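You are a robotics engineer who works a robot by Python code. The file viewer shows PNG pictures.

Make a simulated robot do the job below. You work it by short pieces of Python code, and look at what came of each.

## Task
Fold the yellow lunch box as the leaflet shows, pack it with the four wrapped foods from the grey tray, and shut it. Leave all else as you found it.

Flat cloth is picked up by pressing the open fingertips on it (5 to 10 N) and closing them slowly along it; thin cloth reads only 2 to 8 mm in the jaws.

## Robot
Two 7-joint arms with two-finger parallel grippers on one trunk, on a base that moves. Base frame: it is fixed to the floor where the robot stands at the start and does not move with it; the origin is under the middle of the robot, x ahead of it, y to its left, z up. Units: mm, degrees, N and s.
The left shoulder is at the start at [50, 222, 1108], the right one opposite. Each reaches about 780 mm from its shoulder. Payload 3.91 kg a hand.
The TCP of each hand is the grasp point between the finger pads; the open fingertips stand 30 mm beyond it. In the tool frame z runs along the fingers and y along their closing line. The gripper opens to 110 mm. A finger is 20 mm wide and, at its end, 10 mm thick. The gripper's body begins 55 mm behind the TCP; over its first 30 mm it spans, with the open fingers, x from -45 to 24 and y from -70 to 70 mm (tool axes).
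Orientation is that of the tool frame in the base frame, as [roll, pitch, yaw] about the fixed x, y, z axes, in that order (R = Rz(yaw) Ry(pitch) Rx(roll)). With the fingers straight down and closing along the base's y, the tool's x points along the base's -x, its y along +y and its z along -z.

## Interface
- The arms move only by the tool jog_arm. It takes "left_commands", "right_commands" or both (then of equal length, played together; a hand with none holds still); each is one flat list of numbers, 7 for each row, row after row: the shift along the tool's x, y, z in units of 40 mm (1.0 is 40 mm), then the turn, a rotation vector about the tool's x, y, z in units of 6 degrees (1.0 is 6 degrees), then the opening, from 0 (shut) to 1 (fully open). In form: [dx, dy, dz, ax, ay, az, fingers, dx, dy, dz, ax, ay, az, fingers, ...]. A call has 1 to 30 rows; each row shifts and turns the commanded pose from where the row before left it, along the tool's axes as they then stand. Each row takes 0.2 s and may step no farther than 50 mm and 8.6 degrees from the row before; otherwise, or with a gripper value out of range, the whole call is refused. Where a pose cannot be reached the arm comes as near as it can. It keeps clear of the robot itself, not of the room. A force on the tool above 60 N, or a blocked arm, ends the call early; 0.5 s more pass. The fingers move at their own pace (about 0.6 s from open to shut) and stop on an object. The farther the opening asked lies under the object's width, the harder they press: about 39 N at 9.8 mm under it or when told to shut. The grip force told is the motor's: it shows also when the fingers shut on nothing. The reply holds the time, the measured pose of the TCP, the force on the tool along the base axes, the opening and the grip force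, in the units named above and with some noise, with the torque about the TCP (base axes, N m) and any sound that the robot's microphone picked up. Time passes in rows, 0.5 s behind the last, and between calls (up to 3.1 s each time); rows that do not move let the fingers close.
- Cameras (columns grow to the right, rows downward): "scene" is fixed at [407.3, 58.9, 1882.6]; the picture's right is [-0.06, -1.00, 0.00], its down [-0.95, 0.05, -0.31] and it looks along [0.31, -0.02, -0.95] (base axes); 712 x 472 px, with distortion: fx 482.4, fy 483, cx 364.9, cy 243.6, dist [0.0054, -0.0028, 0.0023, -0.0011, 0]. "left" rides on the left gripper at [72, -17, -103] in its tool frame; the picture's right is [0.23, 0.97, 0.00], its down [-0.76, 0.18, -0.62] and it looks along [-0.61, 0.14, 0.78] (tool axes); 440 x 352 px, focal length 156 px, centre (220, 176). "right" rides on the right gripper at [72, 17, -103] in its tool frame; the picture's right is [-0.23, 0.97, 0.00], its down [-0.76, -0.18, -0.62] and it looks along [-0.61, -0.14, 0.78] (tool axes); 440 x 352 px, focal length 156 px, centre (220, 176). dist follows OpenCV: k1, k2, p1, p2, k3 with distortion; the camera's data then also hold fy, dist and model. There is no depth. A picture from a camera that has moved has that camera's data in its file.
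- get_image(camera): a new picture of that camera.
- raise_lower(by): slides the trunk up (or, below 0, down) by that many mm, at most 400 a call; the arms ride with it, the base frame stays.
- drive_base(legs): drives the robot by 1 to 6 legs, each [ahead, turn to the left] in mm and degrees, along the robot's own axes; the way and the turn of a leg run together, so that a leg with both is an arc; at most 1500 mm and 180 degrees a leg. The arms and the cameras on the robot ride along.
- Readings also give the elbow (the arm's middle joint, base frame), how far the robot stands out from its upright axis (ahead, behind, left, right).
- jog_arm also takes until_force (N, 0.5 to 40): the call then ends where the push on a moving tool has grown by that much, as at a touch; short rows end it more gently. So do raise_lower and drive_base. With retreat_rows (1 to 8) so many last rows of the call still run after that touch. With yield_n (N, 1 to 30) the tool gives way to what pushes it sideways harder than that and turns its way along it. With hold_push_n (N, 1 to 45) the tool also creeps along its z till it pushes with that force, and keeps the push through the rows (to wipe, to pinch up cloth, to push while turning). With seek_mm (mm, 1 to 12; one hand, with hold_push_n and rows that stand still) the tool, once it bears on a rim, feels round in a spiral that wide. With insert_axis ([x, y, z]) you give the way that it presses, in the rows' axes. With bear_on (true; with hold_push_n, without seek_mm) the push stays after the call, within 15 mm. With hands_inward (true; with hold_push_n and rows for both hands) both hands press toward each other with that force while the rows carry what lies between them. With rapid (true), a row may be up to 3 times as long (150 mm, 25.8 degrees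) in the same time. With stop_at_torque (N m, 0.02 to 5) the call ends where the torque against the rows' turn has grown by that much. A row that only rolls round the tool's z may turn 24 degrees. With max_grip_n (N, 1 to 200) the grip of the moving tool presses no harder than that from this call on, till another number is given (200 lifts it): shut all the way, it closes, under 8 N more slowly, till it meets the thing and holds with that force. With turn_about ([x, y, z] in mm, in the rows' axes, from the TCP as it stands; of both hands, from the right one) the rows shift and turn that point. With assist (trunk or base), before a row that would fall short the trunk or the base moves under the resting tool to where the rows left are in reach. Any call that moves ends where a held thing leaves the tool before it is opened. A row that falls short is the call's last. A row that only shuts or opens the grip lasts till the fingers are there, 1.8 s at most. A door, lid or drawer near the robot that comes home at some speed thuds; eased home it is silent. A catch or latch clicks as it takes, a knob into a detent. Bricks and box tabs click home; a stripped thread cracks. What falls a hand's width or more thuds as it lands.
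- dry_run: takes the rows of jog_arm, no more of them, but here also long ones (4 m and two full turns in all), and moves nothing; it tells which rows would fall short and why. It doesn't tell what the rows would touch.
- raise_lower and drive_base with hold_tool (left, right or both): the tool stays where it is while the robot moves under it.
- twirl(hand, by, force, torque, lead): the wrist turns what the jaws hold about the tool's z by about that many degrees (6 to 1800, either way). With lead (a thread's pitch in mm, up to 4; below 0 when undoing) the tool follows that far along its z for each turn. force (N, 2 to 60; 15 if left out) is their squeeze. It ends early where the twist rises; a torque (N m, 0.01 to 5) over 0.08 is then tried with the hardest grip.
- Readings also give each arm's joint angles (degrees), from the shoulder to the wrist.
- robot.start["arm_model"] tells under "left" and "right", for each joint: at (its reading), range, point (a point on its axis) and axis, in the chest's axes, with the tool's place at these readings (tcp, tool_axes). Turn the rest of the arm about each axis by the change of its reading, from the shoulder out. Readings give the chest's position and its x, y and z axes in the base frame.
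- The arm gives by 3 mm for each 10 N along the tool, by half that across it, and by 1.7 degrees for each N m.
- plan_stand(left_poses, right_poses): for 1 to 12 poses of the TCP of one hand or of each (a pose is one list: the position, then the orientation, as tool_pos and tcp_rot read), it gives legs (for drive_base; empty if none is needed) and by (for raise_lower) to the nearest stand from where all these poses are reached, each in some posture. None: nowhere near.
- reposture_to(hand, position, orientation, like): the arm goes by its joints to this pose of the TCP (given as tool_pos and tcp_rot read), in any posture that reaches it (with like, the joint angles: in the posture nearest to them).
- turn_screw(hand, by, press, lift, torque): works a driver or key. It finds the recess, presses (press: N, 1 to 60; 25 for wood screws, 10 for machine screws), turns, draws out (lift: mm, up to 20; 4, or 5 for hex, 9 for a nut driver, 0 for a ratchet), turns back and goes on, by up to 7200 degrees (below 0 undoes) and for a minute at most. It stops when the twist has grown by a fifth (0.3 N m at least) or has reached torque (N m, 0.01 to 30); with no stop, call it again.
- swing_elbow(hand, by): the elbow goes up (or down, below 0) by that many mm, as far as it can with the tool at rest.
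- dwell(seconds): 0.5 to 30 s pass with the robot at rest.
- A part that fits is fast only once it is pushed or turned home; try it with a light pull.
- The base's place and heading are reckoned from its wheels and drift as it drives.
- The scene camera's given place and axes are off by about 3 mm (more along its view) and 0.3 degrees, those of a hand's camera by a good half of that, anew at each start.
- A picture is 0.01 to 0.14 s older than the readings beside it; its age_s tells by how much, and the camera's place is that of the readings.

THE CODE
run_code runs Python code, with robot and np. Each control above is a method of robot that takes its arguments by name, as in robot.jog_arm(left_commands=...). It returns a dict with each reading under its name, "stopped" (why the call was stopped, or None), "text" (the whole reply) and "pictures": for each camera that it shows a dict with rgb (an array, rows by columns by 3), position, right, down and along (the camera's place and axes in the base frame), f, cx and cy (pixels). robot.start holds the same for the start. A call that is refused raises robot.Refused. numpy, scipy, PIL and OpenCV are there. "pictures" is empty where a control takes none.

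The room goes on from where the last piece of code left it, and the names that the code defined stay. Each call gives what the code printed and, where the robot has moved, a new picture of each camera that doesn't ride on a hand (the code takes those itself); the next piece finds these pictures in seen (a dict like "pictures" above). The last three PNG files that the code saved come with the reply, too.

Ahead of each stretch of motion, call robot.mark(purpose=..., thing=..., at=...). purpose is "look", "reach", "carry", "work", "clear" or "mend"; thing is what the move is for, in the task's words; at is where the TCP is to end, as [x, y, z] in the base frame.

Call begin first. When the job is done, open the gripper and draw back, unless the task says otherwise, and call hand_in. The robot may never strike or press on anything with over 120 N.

Request:
begin()

```text
The code runs in /workdir/runs/start0.
time: 0.0
left_tool_pos: [335.8, 65.2, 1010.3]
left_tcp_rot: [-180.0, 0.0, 180.0]
left_force: [0.8, -0.7, 0.1]
left_torque: [-0.01, -0.03, -0.02]
left_opening: 109.8
left_gripper_force: 0.0
left_joint angles: [101.5, 29.3, -83.0, 117.3, 104.7, -96.4, 89.5]
left_elbow: [313.8, 350.5, 1162.1]
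right_tool_pos: [293.6, -174.9, 1044.8]
right_tcp_rot: [-180.0, 0.1, 179.9]
right_force: [0.4, 1.0, -0.1]
right_torque: [0.0, 0.02, -0.03]
right_opening: 109.9
right_gripper_force: 0.0
right_joint angles: [96.5, 51.2, -66.7, 131.1, -67.4, 108.1, -95.6]
right_elbow: [248.5, -440.4, 1137.8]
trunk travel left (down, up): [-350.0, 132.0]
robot x, y, heading: [0.9, 1.2, -0.3]
stands out: [386.0, 293.0, 409.0, 509.0]
chest position: [-0.2, 0.9, 1108.7]
chest axes: [[1.0, 0.0, 0.0], [0.0, 1.0, 0.0], [0.0, 0.0, 1.0]]
at 0 s; pictures: scene
```

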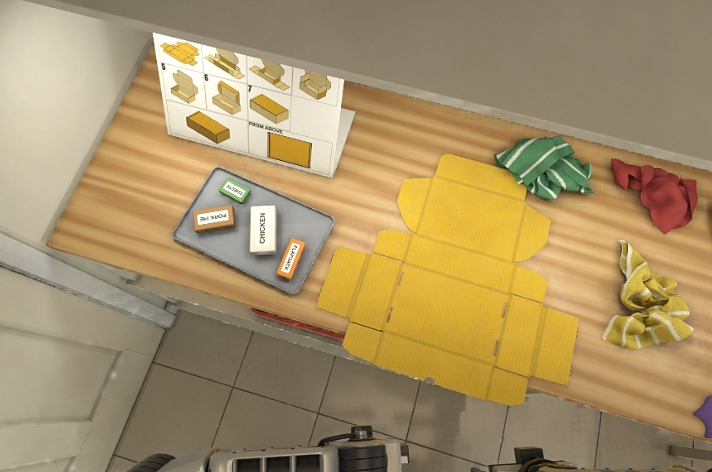

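```python
from PIL import Image
import cv2, json
print(robot.start.keys())
print(robot.start['arm_model'])
pics={}
for c in ['scene','left','right']:
    r=robot.get_image(camera=c)
    print(r.keys())
    p=r['pictures'][c]; pics[c]=p
    print({k:v for k,v in p.items() if k!='rgb'})
Image.fromarray(pics['scene']['rgb']).crop((140,20,370,190)).resize((1380,1020),Image.LANCZOS).save('leaf.png')
Image.fromarray(pics['scene']['rgb']).crop((300,140,600,420)).resize((1200,1120),Image.LANCZOS).save('box.png')
Image.fromarray(np.hstack([pics['left']['rgb'],pics['right']['rgb']])).resize((1760,704),Image.LANCZOS).save('hands.png')
```

```text
dict_keys(['stopped', 'text', 'time', 'left_tool_pos', 'left_tcp_rot', 'left_force', 'left_torque', 'left_opening', 'left_gripper_force', 'left_joint angles', 'left_elbow', 'right_tool_pos', 'right_tcp_rot', 'right_force', 'right_torque', 'right_opening', 'right_gripper_force', 'right_joint angles', 'right_elbow', 'trunk travel left (down, up)', 'robot x, y, heading', 'stands out', 'chest position', 'chest axes', 'pictures', 'arm_model'])
{'left': {'at': [101.45, 29.29, -83.01, 117.35, 104.74, -96.42, 89.51], 'range': [[-66.0, 170.0], [-23.0, 147.0], [-147.0, 147.0], [2.0, 144.0], [-164.0, 164.0], [-115.0, 115.0], [-172.0, 172.0]], 'point': [[50.0, 157.8, 0.0], [50.0, 222.2, 0.0], [126.3, 265.9, 15.5], [313.4, 350.5, 55.8], [333.5, 259.7, 71.2], [335.2, 65.1, 93.2], [335.2, 65.1, 38.2]], 'axis': [[0.0, -1.0, 0.0], [-0.1985, 0.0, 0.9801], [-0.8548, -0.4892, -0.1732], [0.2554, -0.1061, -0.961], [-0.0085, 0.9937, -0.112], [-1.0, -0.0086, -0.0001], [-0.0001, 0.0001, 1.0]], 'slides': [False, False, False, False, False, False, False], 'tcp': [335.2, 65.0, -96.8], 'tool_axes': [[-1.0, 0.0, -0.0001], [0.0, 1.0, -0.0001], [0.0001, -0.0001, -1.0]]},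 'right': {'at': [96.49, 51.16, -66.71, 131.08, -67.43, 108.09, -95.6], 'range': [[-66.0, 170.0], [-23.0, 147.0], [-147.0, 147.0], [2.0, 144.0], [-164.0, 164.0], [-115.0, 115.0], [-172.0, 172.0]], 'point': [[50.0, -157.8, 0.0], [50.0, -222.2, 0.0], [105.6, -291.8, 6.3], [248.8, -442.5, 30.6], [275.5, -359.5, 66.5], [293.6, -174.2, 127.3], [293.6, -174.2, 72.3]], 'axis': [[0.0, -1.0, 0.0], [0.113, 0.0, -0.9936], [0.6231, -0.7789, 0.0709], [-0.4098, -0.2479, 0.8778], [0.0928, 0.946, 0.3105], [-0.9952, 0.0975, 0.0002], [-0.0002, 0.0001, -1.0]], 'slides': [False, False, False, False, False, False, False], 'tcp': [293.6, -174.2, -62.7], 'tool_axes': [[-1.0, -0.0001, 0.0002], [-0.0001, 1.0, 0.0001], [-0.0002, 0.0001, -1.0]]}}
dict_keys(['stopped', 'text', 'taken', 'pictures'])
{'position': array([ 407.3,   58.9, 1882.6]), 'right': array([-0.0559, -0.9984,  0.    ]), 'down': array([-0.9494,  0.0531, -0.3096]), 'along': array([ 0.3091, -0.0173, -0.9509]), 'f': 482.4, 'cx': 364.9, 'cy': 243.6, 'fy': 483.0, 'dist': array([ 0.0054, -0.0028,  0.0023, -0.0011,  0.    ]), 'model': 'radial', 'age_s': 0.077}
dict_keys(['stopped', 'text', 'taken', 'pictures'])
{'position': array([ 263.4,   48.4, 1114.9]), 'right': array([-0.2268,  0.9739, -0.0018]), 'down': array([0.7613, 0.1783, 0.6234]), 'along': array([ 0.6075,  0.14  , -0.7819]), 'f': 155.8, 'cx': 220.0, 'cy': 176.0, 'age_s': 0.047}
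dict_keys(['stopped', 'text', 'taken', 'pictures'])
{'position': array([ 221.2, -156.8, 1147.5]), 'right': array([ 0.2281,  0.9737, -0.0017]), 'down': array([ 0.7612, -0.1773,  0.6238]), 'along': array([ 0.607 , -0.1436, -0.7816]), 'f': 155.8, 'cx': 220.0, 'cy': 176.0, 'age_s': 0.018}
at 0 s; pictures: leaf.png, box.png, hands.png
```

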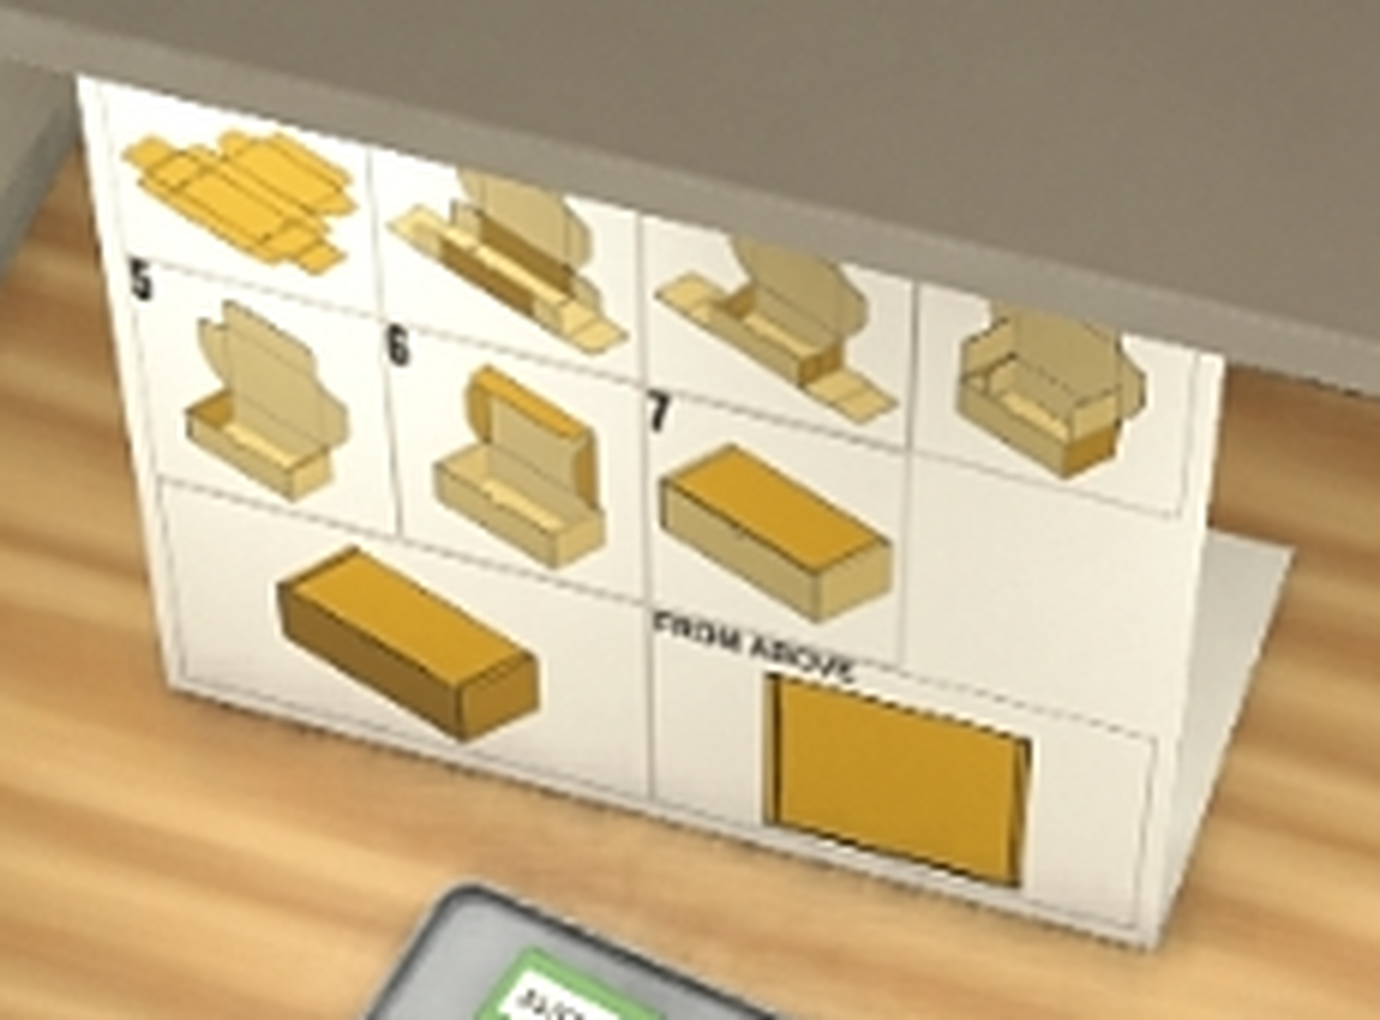

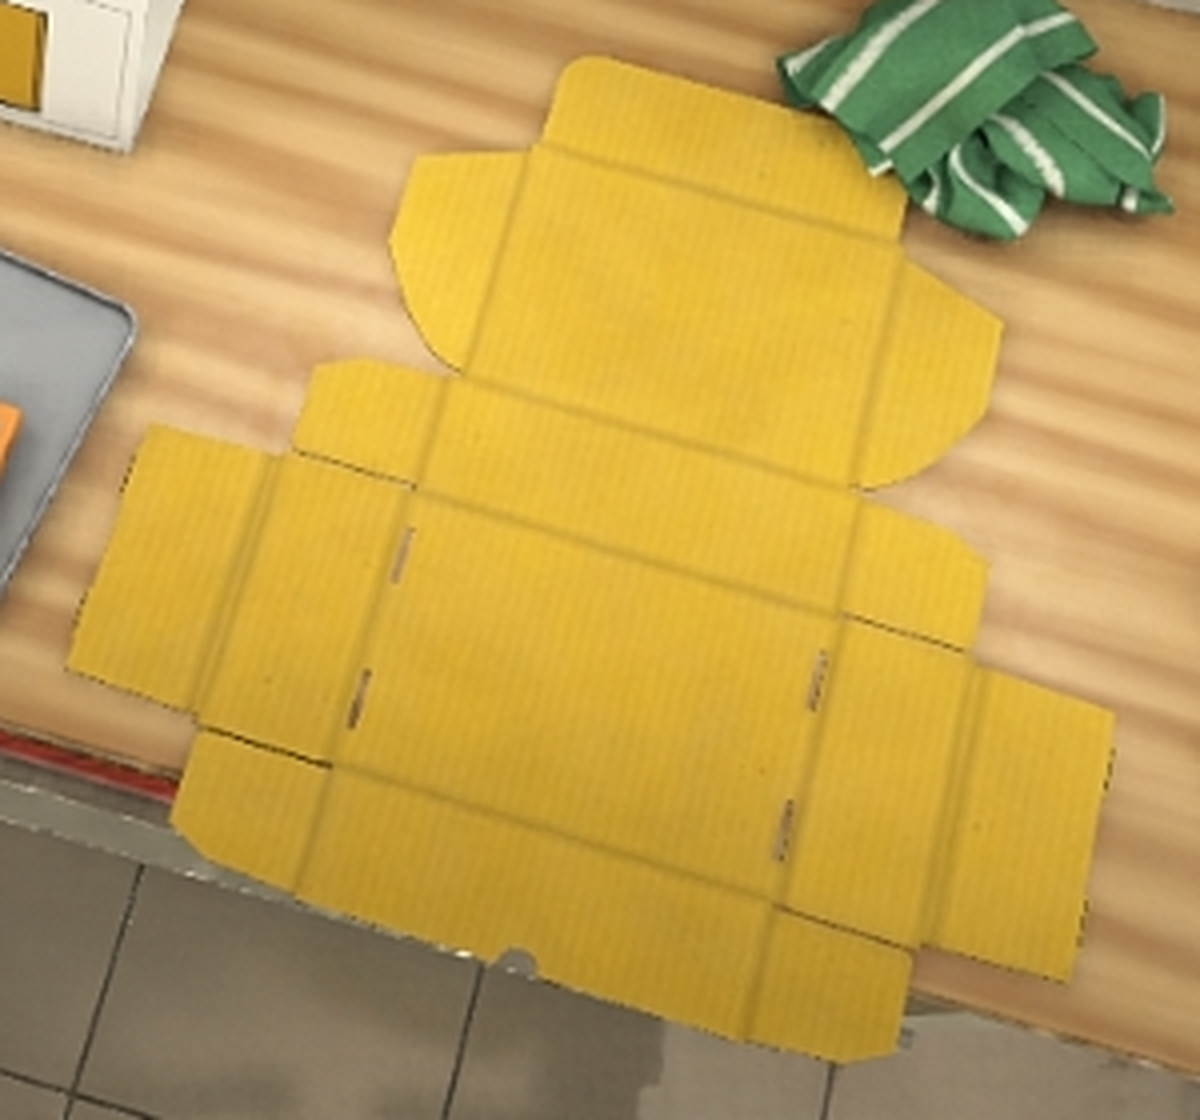

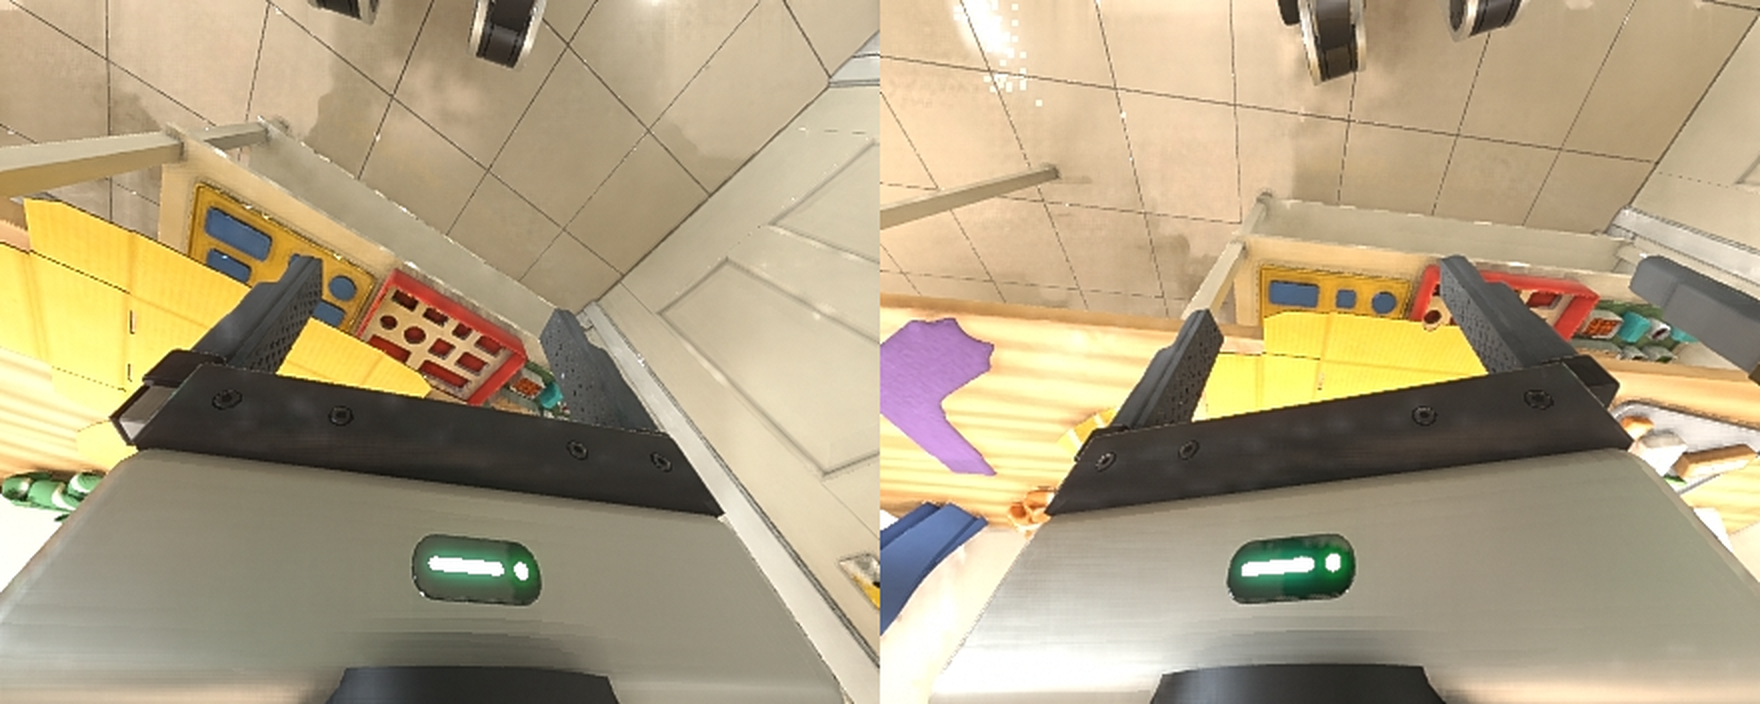

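```python
from scipy.spatial.transform import Rotation as Rot
from scipy.optimize import least_squares
def grab(c,n=6):
    ps=[robot.get_image(camera=c)['pictures'][c] for i in range(n)]
    p=dict(ps[-1]); p['rgb']=np.mean([q['rgb'].astype(float) for q in ps],0).round().astype(np.uint8)
    for k in ['position','right','down','along']: p[k]=np.mean([q[k] for q in ps],0)
    return p
def camR(p):
    M=np.array([p['right'],p['down'],p['along']]); u,s,vt=np.linalg.svd(M); return u@vt
def KK(p): return np.array([[p['f'],0,p['cx']],[0,p.get('fy',p['f']),p['cy']],[0,0,1.]])
def ray(p,u,v):
    d=np.array(p.get('dist',np.zeros(5)),float)
    x=cv2.undistortPoints(np.array([[[u,v]]],float),KK(p),d)[0,0]
    r=camR(p).T@np.array([x[0],x[1],1]); return r/np.linalg.norm(r)
def onz(p,u,v,z):
    r=ray(p,u,v); return p['position']+r*(z-p['position'][2])/r[2]
def proj(p,P):
    P=np.atleast_2d(np.array(P,float)); q=(P-p['position'])@camR(p).T
    d=np.array(p.get('dist',np.zeros(5)),float)
    return cv2.projectPoints(q,np.zeros(3),np.zeros(3),KK(p),d)[0][:,0]
def tri(obs):
    A=np.zeros((3,3));b=np.zeros(3)
    for p,u,v in obs:
        r=ray(p,u,v);M=np.eye(3)-np.outer(r,r);A+=M;b+=M@p['position']
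    X=np.linalg.solve(A,b); return X,[np.round(proj(p,X)[0]-[u,v],1) for p,u,v in obs]
def crop(p,box,s,name,grid=10):
    im=Image.fromarray(p['rgb']).crop(box).resize(((box[2]-box[0])*s,(box[3]-box[1])*s),Image.BICUBIC)
    a=np.array(im)
    if grid:
        for x in range(-(-box[0]//grid)*grid,box[2],grid):
            X=int((x-box[0]+.5)*s); cv2.line(a,(X,0),(X,8),(255,0,0),1); cv2.putText(a,str(x),(X-12,20),0,.38,(0,0,255),1)
        for y in range(-(-box[1]//grid)*grid,box[3],grid):
            Y=int((y-box[1]+.5)*s); cv2.line(a,(0,Y),(8,Y),(255,0,0),1); cv2.putText(a,str(y),(10,Y+4),0,.38,(0,0,255),1)
    if name: Image.fromarray(a).save(name)
    return a
S0=grab('scene',12);L0=grab('left');R0=grab('right')
crop(L0,(0,80,230,270),6,'l.png');crop(R0,(120,130,350,250),6,'r.png')
crop(S0,(0,0,712,472),2,'s.png',50);
```

```text
at 0 s; pictures: l.png, r.png, s.png
```

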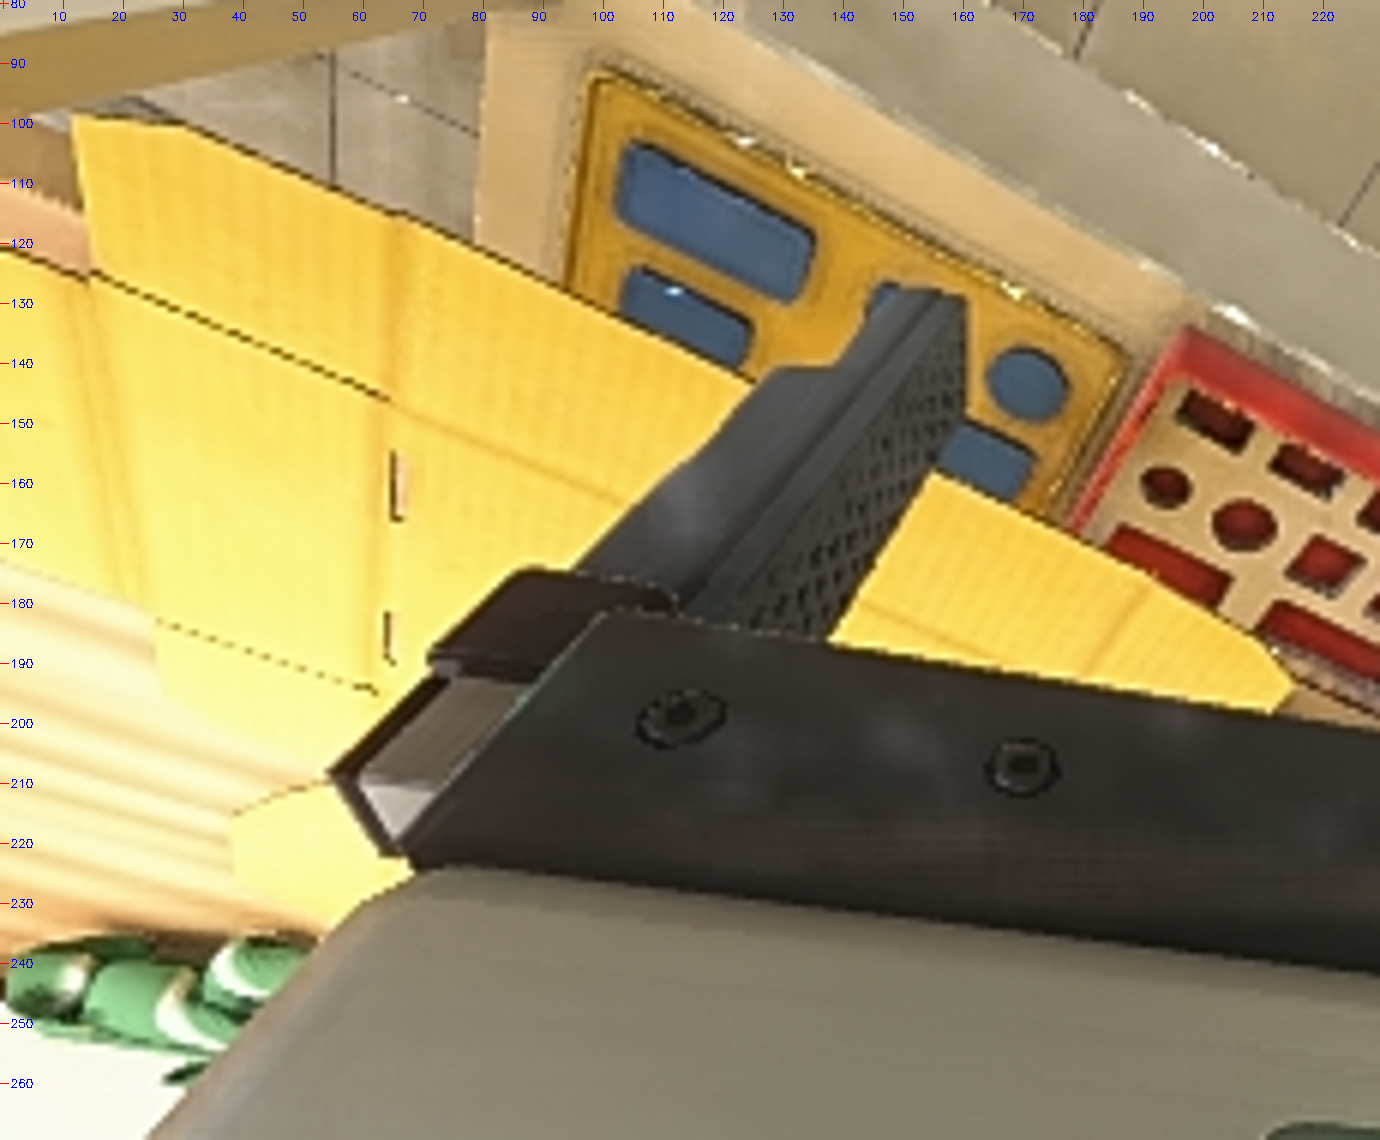

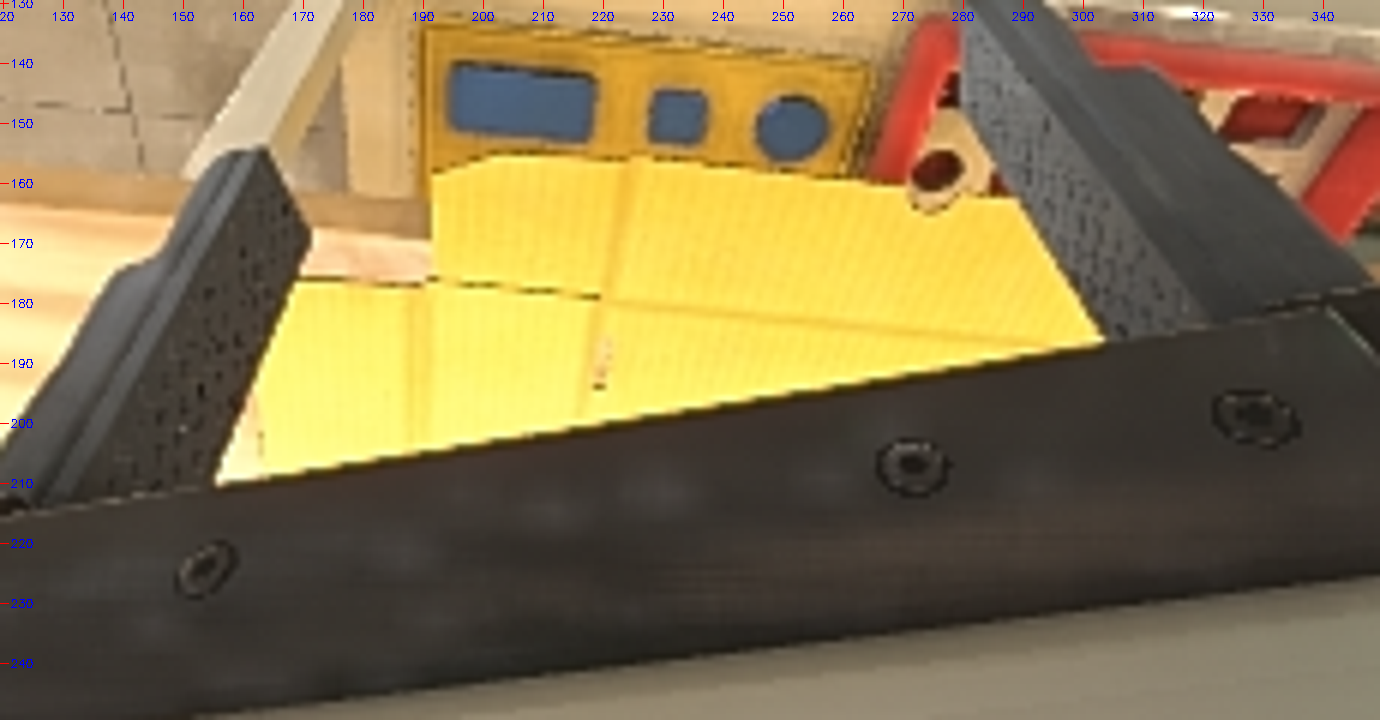

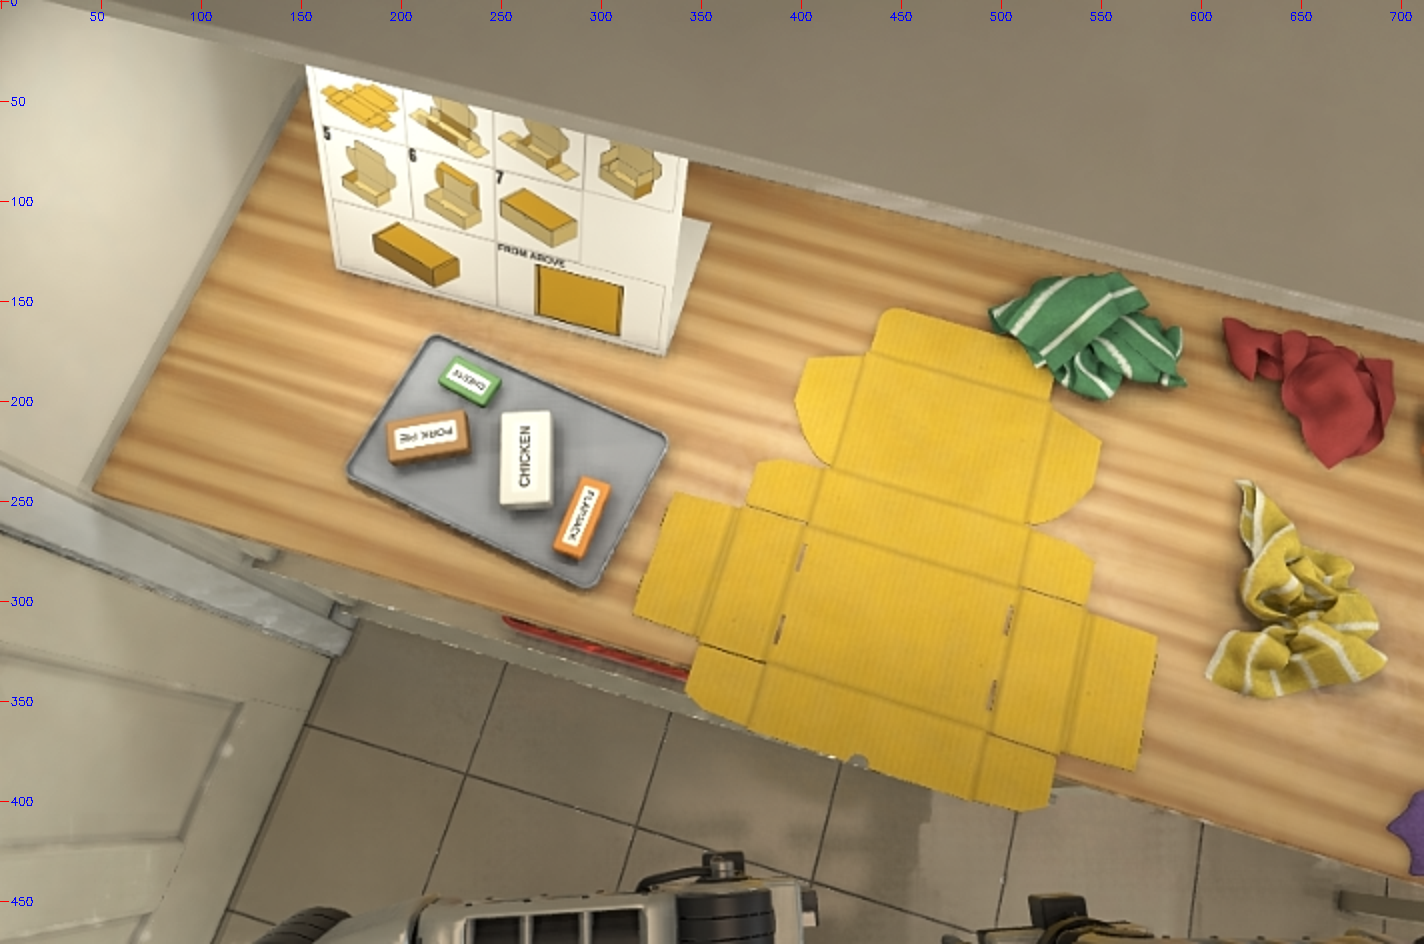

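```python
crop(S0,(470,280,590,415),9,'s.png')
for nm,obs in dict(
 base_fr=[(S0,494.3,366.4),(L0,64.5,146.3),(R0,219.5,179.2)],
 ear_out=[(S0,527.8,376.8),(L0,14.5,124.5),(R0,191,176.2)],
 slot1=[(S0,495.8,347),(L0,65.8,160.3),(R0,219.8,190)],
 slot2=[(S0,504,309.5),(L0,64.5,185.8)],
 base_br=[(S0,510.8,293.5),(L0,62.5,194.8)],
 ear_c=[(S0,523.5,402.5),(L0,11.5,99),(R0,191.3,158.5)],
 ).items():
    print(nm,*tri(obs))
```

```text
base_fr [ 464.56338578 -213.12080967  847.1644058 ] [array([-0.7, -1.8]), array([-2.9, -2.2]), array([ 1. , -0.1])]
ear_out [ 438.68117248 -280.12757957  847.57467179] [array([-0.3, -1.1]), array([-2.2, -1.6]), array([ 0.6, -0.1])]
slot1 [ 502.18124476 -222.38550162  845.88181325] [array([-0.5, -0.9]), array([-1.6, -1.1]), array([0.5, 0. ])]
slot2 [ 579.37688042 -249.27607061  848.37565254] [array([-1.1, -0.7]), array([-1.4, -0.5])]
base_br [ 614.49703155 -268.300494    847.04377806] [array([-1.7, -1. ]), array([-2.1, -0.8])]
ear_c [ 390.83720346 -262.37896859  847.31004551] [array([-0.9, -1.9]), array([-3.7, -3.3]), array([0.6, 0.1])]
at 0 s; pictures: s.png
```

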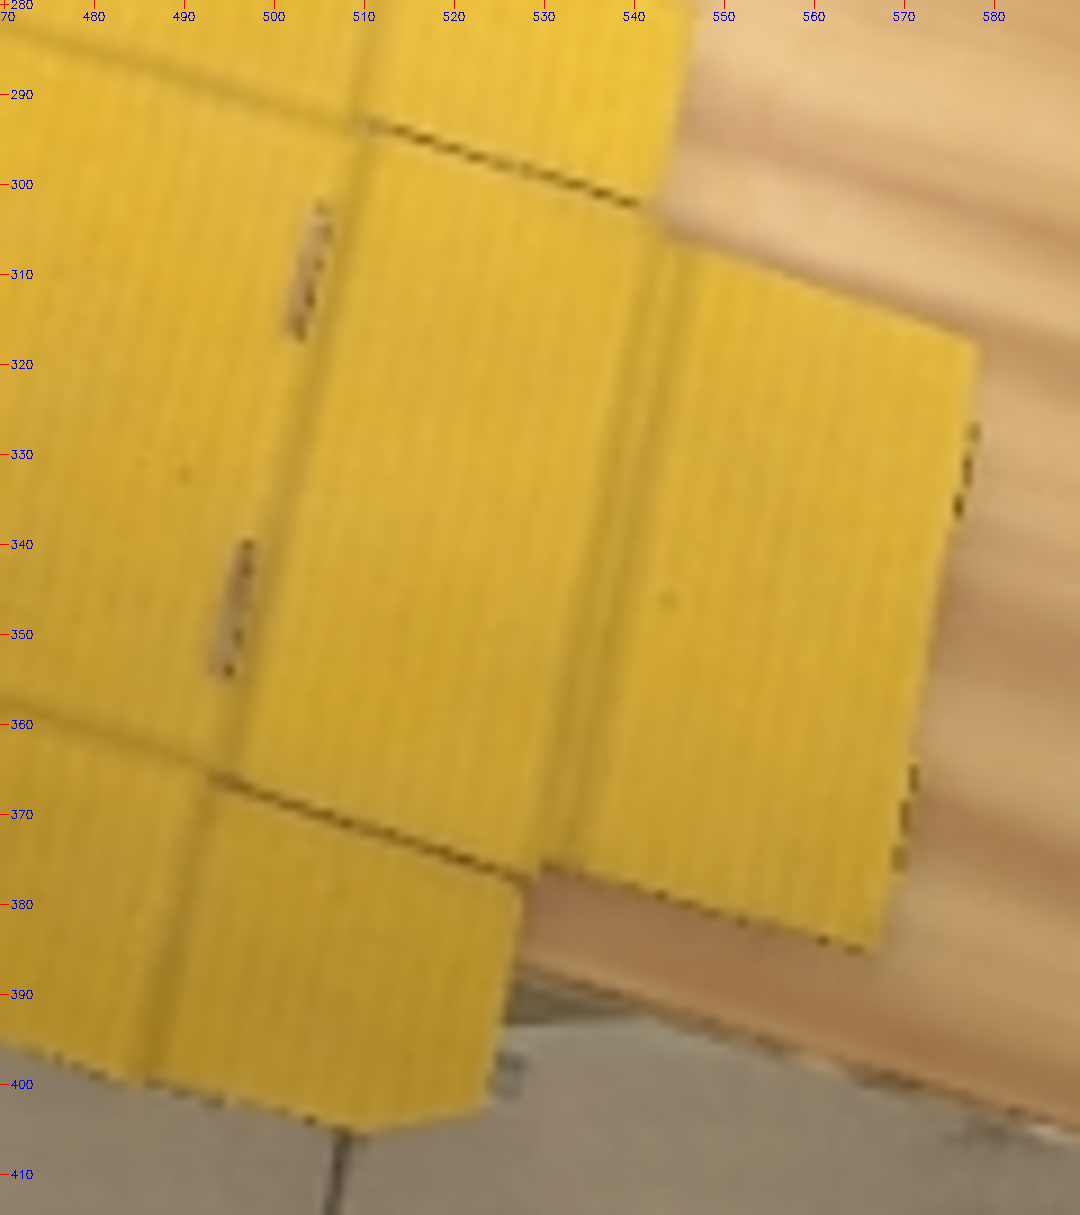

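```python
Z=847.
cs=dict(fr=(493.6,365.6),br=(509.5,293.0),bl=(403.5,262.0),fl=(383.0,331.3))
W={k:onz(S0,*v,Z) for k,v in cs.items()};print(W)
O=np.mean(list(W.values()),0)
ey=(W['fl']-W['fr']+W['bl']-W['br']);ey/=np.linalg.norm(ey)
ex=(W['br']-W['fr']+W['bl']-W['fl']);ex/=np.linalg.norm(ex)
print(O,np.degrees(np.arctan2(ex[1],ex[0])),np.degrees(np.arctan2(-ey[0],ey[1])))
TH=np.radians((np.degrees(np.arctan2(ex[1],ex[0]))+np.degrees(np.arctan2(-ey[0],ey[1])))/2)
def rect(p,O,TH,z,xr,yr,s=2,name=None,grid=20):
    ex=np.array([np.cos(TH),np.sin(TH),0]);ey=np.array([-np.sin(TH),np.cos(TH),0])
    xs=np.arange(xr[1],xr[0],-1/s);ys=np.arange(yr[1],yr[0],-1/s)
    Y,X=np.meshgrid(ys,xs)
    P=np.array([O[0],O[1],z])+X[...,None]*ex+Y[...,None]*ey
    uv=proj(p,P.reshape(-1,3)).reshape(X.shape+(2,)).astype(np.float32)
    a=cv2.remap(p['rgb'],uv[...,0],uv[...,1],cv2.INTER_CUBIC)
    for x in range(-(-xr[0]//grid)*grid,xr[1],grid):
        r=int((xr[1]-x)*s); cv2.putText(a,str(x),(2,r+4),0,.38,(0,0,255),1)
        for y in range(-(-yr[0]//grid)*grid,yr[1],grid):
            c=int((yr[1]-y)*s); cv2.circle(a,(c,r),1,(0,0,255),-1)
    for y in range(-(-yr[0]//grid)*grid,yr[1],grid):
        c=int((yr[1]-y)*s); cv2.putText(a,str(y),(c-12,12),0,.35,(0,0,255),1)
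    if name: Image.fromarray(a).save(name)
    return a
rect(S0,O,TH,Z,(-180,440),(-300,300),2,'r.png')
rect(S0,O,TH,Z,(-250,650),(-600,900),1,'r2.png',50);
```

```text
{'fr': array([ 462.65330649, -212.97241455,  847.        ]), 'br': array([ 613.37778252, -269.11393671,  847.        ]), 'bl': array([696.1247331 , -43.48894194, 847.        ]), 'fl': array([545.98603552,  12.48374392, 847.        ])}
[ 579.53546441 -128.27288732  847.        ] -20.43749882293624 -20.212767220213582
at 0 s; pictures: r.png, r2.png
```

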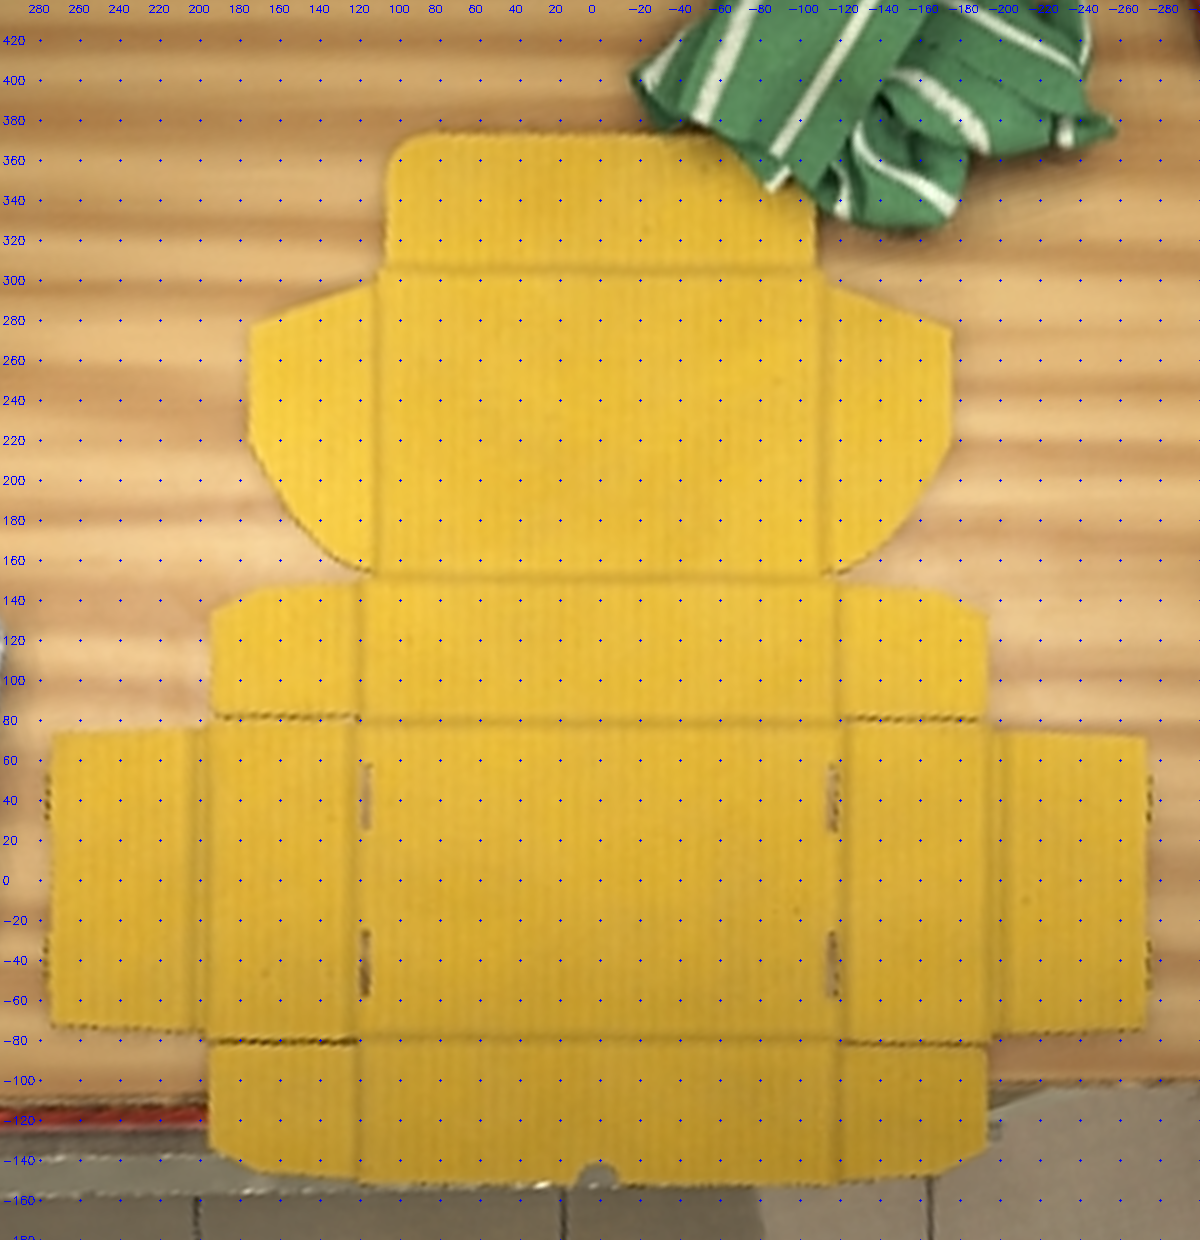

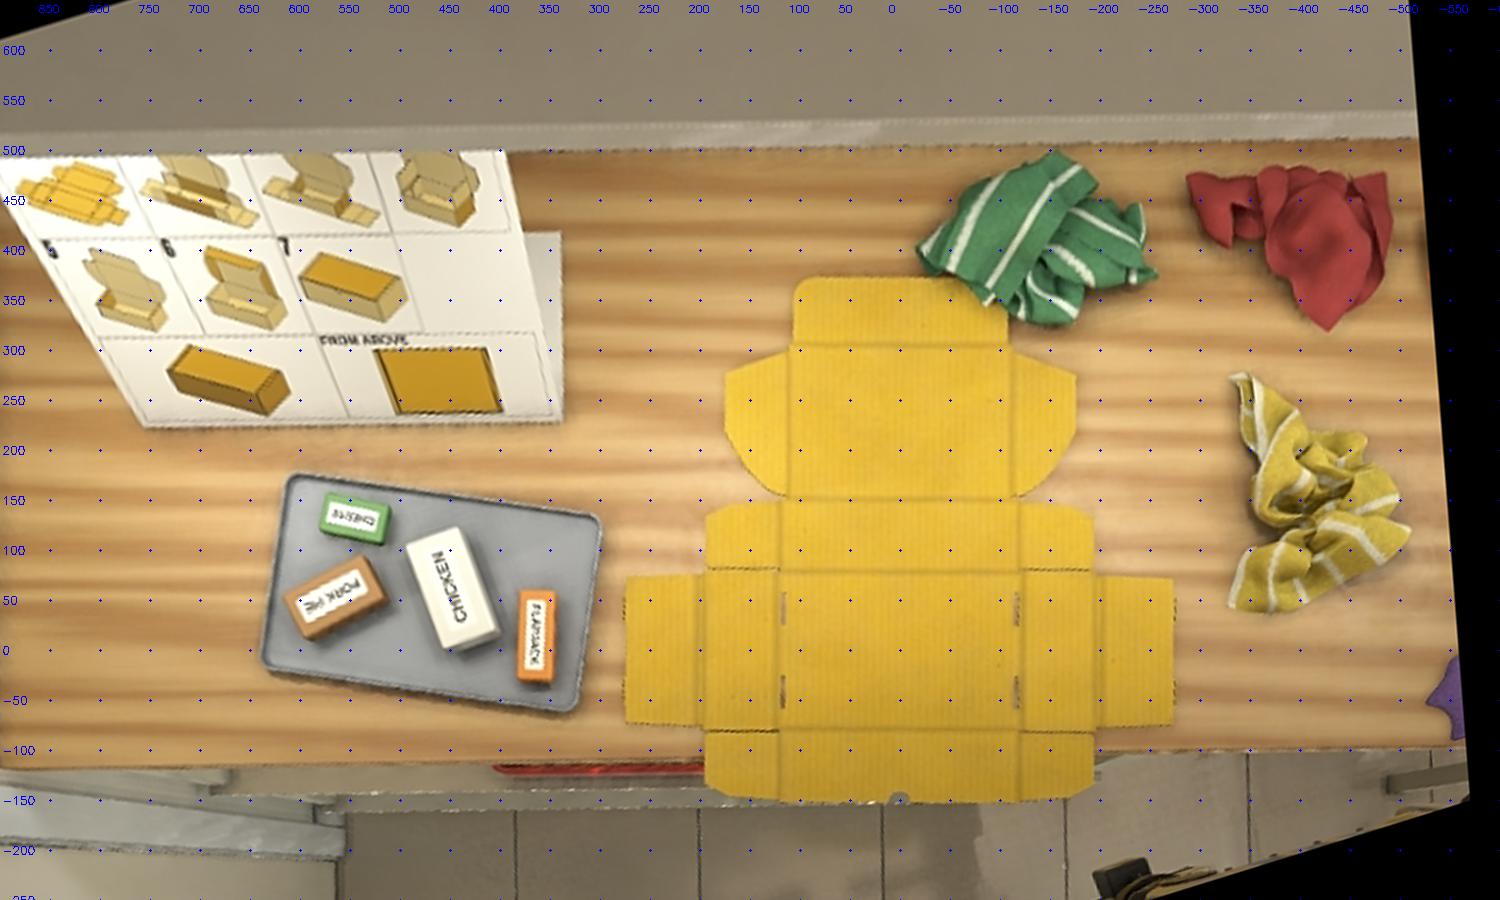

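```python
st=robot.start
def Rrpy(r): return Rot.from_euler('xyz',r,degrees=True).as_matrix()
def rpy(R): return Rot.from_matrix(R).as_euler('xyz',degrees=True)
Rl=Rrpy(st['left_tcp_rot']);pl=np.array(st['left_tool_pos'])
def ontoolx(p,R,t,u,v,x):
    r=R.T@ray(p,u,v);o=R.T@(p['position']-t);return o+r*(x-o[0])/r[0]
crop(L0,(50,110,370,270),4,'l.png')
for uv in [(156,127.5),(160,129),(148,127.5),(139,139),(128,141),(115,155),(95,174),(113,181)]:
    print(uv,ontoolx(L0,Rl,pl,*uv,10).round(1))
for uv in [(255,34),(240,30),(268,28),(175,12)]: print('wheel',onz(L0,*uv,60).round())
for uv in [(228,41),(300,19)]: print('wheel',onz(R0,*uv,60).round())
# leaflet rectified
c0=onz(S0,168,134,Z-2);c1=onz(S0,332.5,177,Z-2);print(c0,c1,np.linalg.norm(c0-c1))
src=np.float32([[168,134],[332.5,177],[343.5,79],[152.5,33]])
dst=np.float32([[20,900],[1280,900],[1280,200],[20,200]])
H=cv2.getPerspectiveTransform(src,dst)
Image.fromarray(cv2.warpPerspective(S0['rgb'],H,(1300,920),flags=cv2.INTER_LANCZOS4)).save('leaf.png')
```

```text
(156, 127.5) [ 10.  -59.3  26.7]
(160, 129) [ 10.  -55.6  25.4]
(148, 127.5) [ 10.  -64.8  23.4]
(139, 139) [ 10.  -63.6   1.9]
(128, 141) [ 10.  -68.8  -3.8]
(115, 155) [ 10.  -68.1 -22.6]
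(95, 174) [ 10.  -68.3 -41.5]
(113, 181) [ 10.  -58.2 -44.3]
wheel [156. 202.  60.]
wheel [159. 124.  60.]
wheel [121. 256.  60.]
wheel [ 169. -193.   60.]
wheel [ 188. -107.   60.]
wheel [188. 256.  60.]
[1052.56367545  503.79929526  845.        ] [914.43022624 107.37019062 845.        ] 419.80577032239154
at 0 s; pictures: l.png, leaf.png
```

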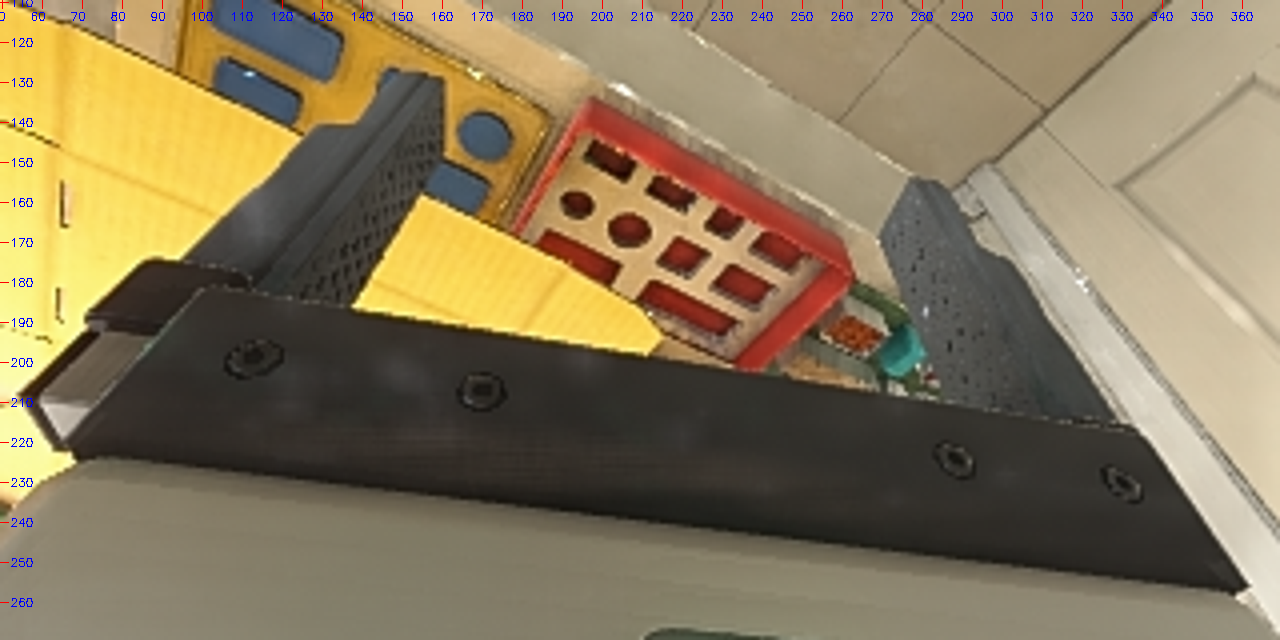

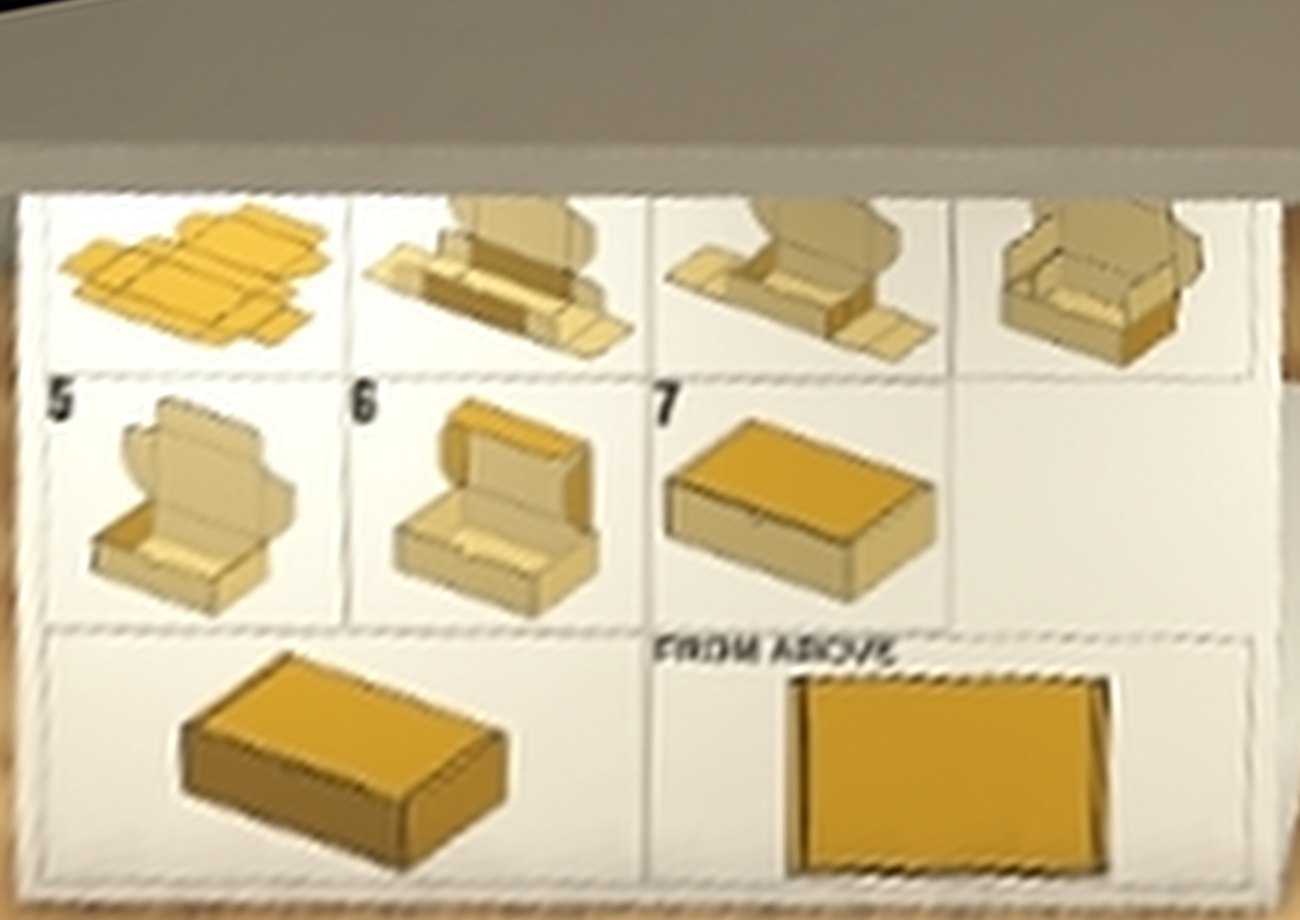

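```python
lib=r'''
import numpy as np
from scipy.spatial.transform import Rotation as Rot, Slerp
def Rx(a): return Rot.from_euler('x',a,degrees=True).as_matrix()
def Ry(a): return Rot.from_euler('y',a,degrees=True).as_matrix()
def Rz(a): return Rot.from_euler('z',a,degrees=True).as_matrix()
def unit(v): v=np.array(v,float); return v/np.linalg.norm(v)
def ori(z,x):
    z=unit(z);x=np.array(x,float);x=unit(x-z*(x@z));return np.array([x,np.cross(z,x),z]).T
def oriy(z,y):
    z=unit(z);y=np.array(y,float);y=unit(y-z*(y@z));return np.array([np.cross(y,z),y,z]).T
def ang(A,B): return np.degrees(Rot.from_matrix(A.T@B).magnitude())
class Fr:
    def __init__(s,o,th): s.o=np.array(o,float);s.th=th;s.R=Rz(th)
    def w(s,p): return s.o+np.array(p,float)@s.R.T
    def l(s,p): return (np.array(p,float)-s.o)@s.R
    def pose(s,tip,R,g,off=(0,0,30)):
        Rw=s.R@R; return (s.w(tip)-Rw@np.array(off,float),Rw,g/110.)
    def moved(s,d,dth=0): return Fr(s.w(d),s.th+dth)
def torow(a,b):
    return list(a[1].T@(b[0]-a[0])/40)+list(np.degrees(Rot.from_matrix(a[1].T@b[1]).as_rotvec())/6)+[float(np.clip(b[2],0,1))]
def lerp(a,b,t):
    return (a[0]+(b[0]-a[0])*t, a[1]@Rot.from_rotvec(Rot.from_matrix(a[1].T@b[1]).as_rotvec()*t).as_matrix(), a[2]+(b[2]-a[2])*t)
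def path(start,wps,mm=40,deg=8):
    """every waypoint is hit; each leg is cut evenly"""
    out=[];a=start
    for b in wps:
        n=max(1,int(np.ceil(max(np.linalg.norm(b[0]-a[0])/mm,ang(a[1],b[1])/deg)-1e-9)))
        out+=[lerp(a,b,(i+1)/n) for i in range(n)];a=b
    return out
def flow(start,wps,mm=40,deg=8,n=None):
    """one flowing path through the waypoints, evenly timed"""
    P=[start]+list(wps)
    d=np.array([max(np.linalg.norm(b[0]-a[0])/mm,ang(a[1],b[1])/deg,1e-6) for a,b in zip(P,P[1:])]);c=np.r_[0,np.cumsum(d)]
    n=max(n or 1,int(np.ceil(c[-1]-1e-9)));out=[]
    for i in range(1,n+1):
        s=c[-1]*i/n;k=min(np.searchsorted(c,s,'left')-1,len(d)-1);k=max(k,0)
        out.append(lerp(P[k],P[k+1],(s-c[k])/d[k]))
    return out
def rows(start,ps):
    o=[];a=start
    for b in ps: o+=torow(a,b);a=b
    return [float(x) for x in o]
'''
open('lib.py','w').write(lib);exec(lib)
AM=robot.start['arm_model']
def fk(h,q):
    m=AM[h];R=np.eye(3);t=np.zeros(3);pts=[]
    for i in range(7):
        a=unit(m['axis'][i]);p=np.array(m['point'][i]);pts.append(R@p+t)
        Ri=Rot.from_rotvec(a*np.radians(q[i]-m['at'][i])).as_matrix()
        t=t+R@(p-Ri@p);R=R@Ri
    return R@np.array(m['tcp'])+t,R@np.array(m['tool_axes']).T,np.array(pts)
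last=dict(robot.start)
def meas(h,r=None):
    r=r or last;return (np.array(r[h+'_tool_pos'],float),Rrpy(r[h+'_tcp_rot']),r[h+'_opening']/110)
cmd={h:meas(h) for h in ['left','right']}
T=Fr([O[0],O[1],847],np.degrees(TH))
DOWN=ori([0,0,-1],[-1,0,0])
def virt(X,Y,dz=0):
    # table frame as it would lie relative to the robot standing at X,Y
    return Fr([-X+.9,-Y+1.2,847-dz],-0.3)
def dry(h,wps):
    r=robot.dry_run(**{h+'_commands':rows(cmd[h],wps)});return r['text']
V=virt(-490,30,80)
def dirv(el,az): # pointing down by el, heading az
    return np.array([np.cos(np.radians(el))*np.cos(np.radians(az)),np.cos(np.radians(el))*np.sin(np.radians(az)),-np.sin(np.radians(el))])
for sg in (1,-1):
  print(sg,dry('right',[V.pose([-170,-80,60],oriy(dirv(60,0),[sg,0,0]),40),V.pose([-135,-80,-20],oriy(dirv(40,0),[sg,0,0]),40),V.pose([-60,-80,40],oriy(dirv(90,0),[sg,0,0]),40)]))
print(dry('right',[V.pose([-100,-250,100],ori(dirv(60,70),[-1,0,0]),0),V.pose([70,-105,15],ori(dirv(25,90),[-1,0,0]),0)]))
print(dry('right',[V.pose([-100,-250,100],ori(dirv(60,70),[0,-1,0]),0),V.pose([70,-105,15],ori(dirv(25,90),[0,0,1]),0)]))
print(dry('right',[V.pose([-100,-250,100],ori(dirv(60,70),[0,1,0]),0),V.pose([70,-105,15],ori(dirv(25,90),[0,0,1]),0)]))
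```

```text
1 right hand would fall short: row 1, 2, 3 (row 1: joint 4 at its end (1 is at the shoulder); short by 114.0 mm and 52.0 degrees; another posture of the arm reaches the last pose; with assist the robot looks for a place from which the rows are in reach)
-1 right hand would fall short: row 1, 2, 3 (row 1: joint 4 at its end (1 is at the shoulder); short by 74.0 mm and 35.0 degrees; another posture of the arm reaches the last pose; with assist the robot looks for a place from which the rows are in reach)
right hand would fall short: row 2 (row 2: joint 7 at its end (1 is at the shoulder); short by 57.0 mm and 9.0 degrees; another posture of the arm reaches the last pose; with assist the robot looks for a place from which the rows are in reach)
right hand would fall short: row 1, 2 (row 1: joint 7 at its end (1 is at the shoulder); short by 97.0 mm and 44.0 degrees; another posture of the arm reaches the last pose; with assist the robot looks for a place from which the rows are in reach)
every row is in reach
at 0 s; pictures: scene
```

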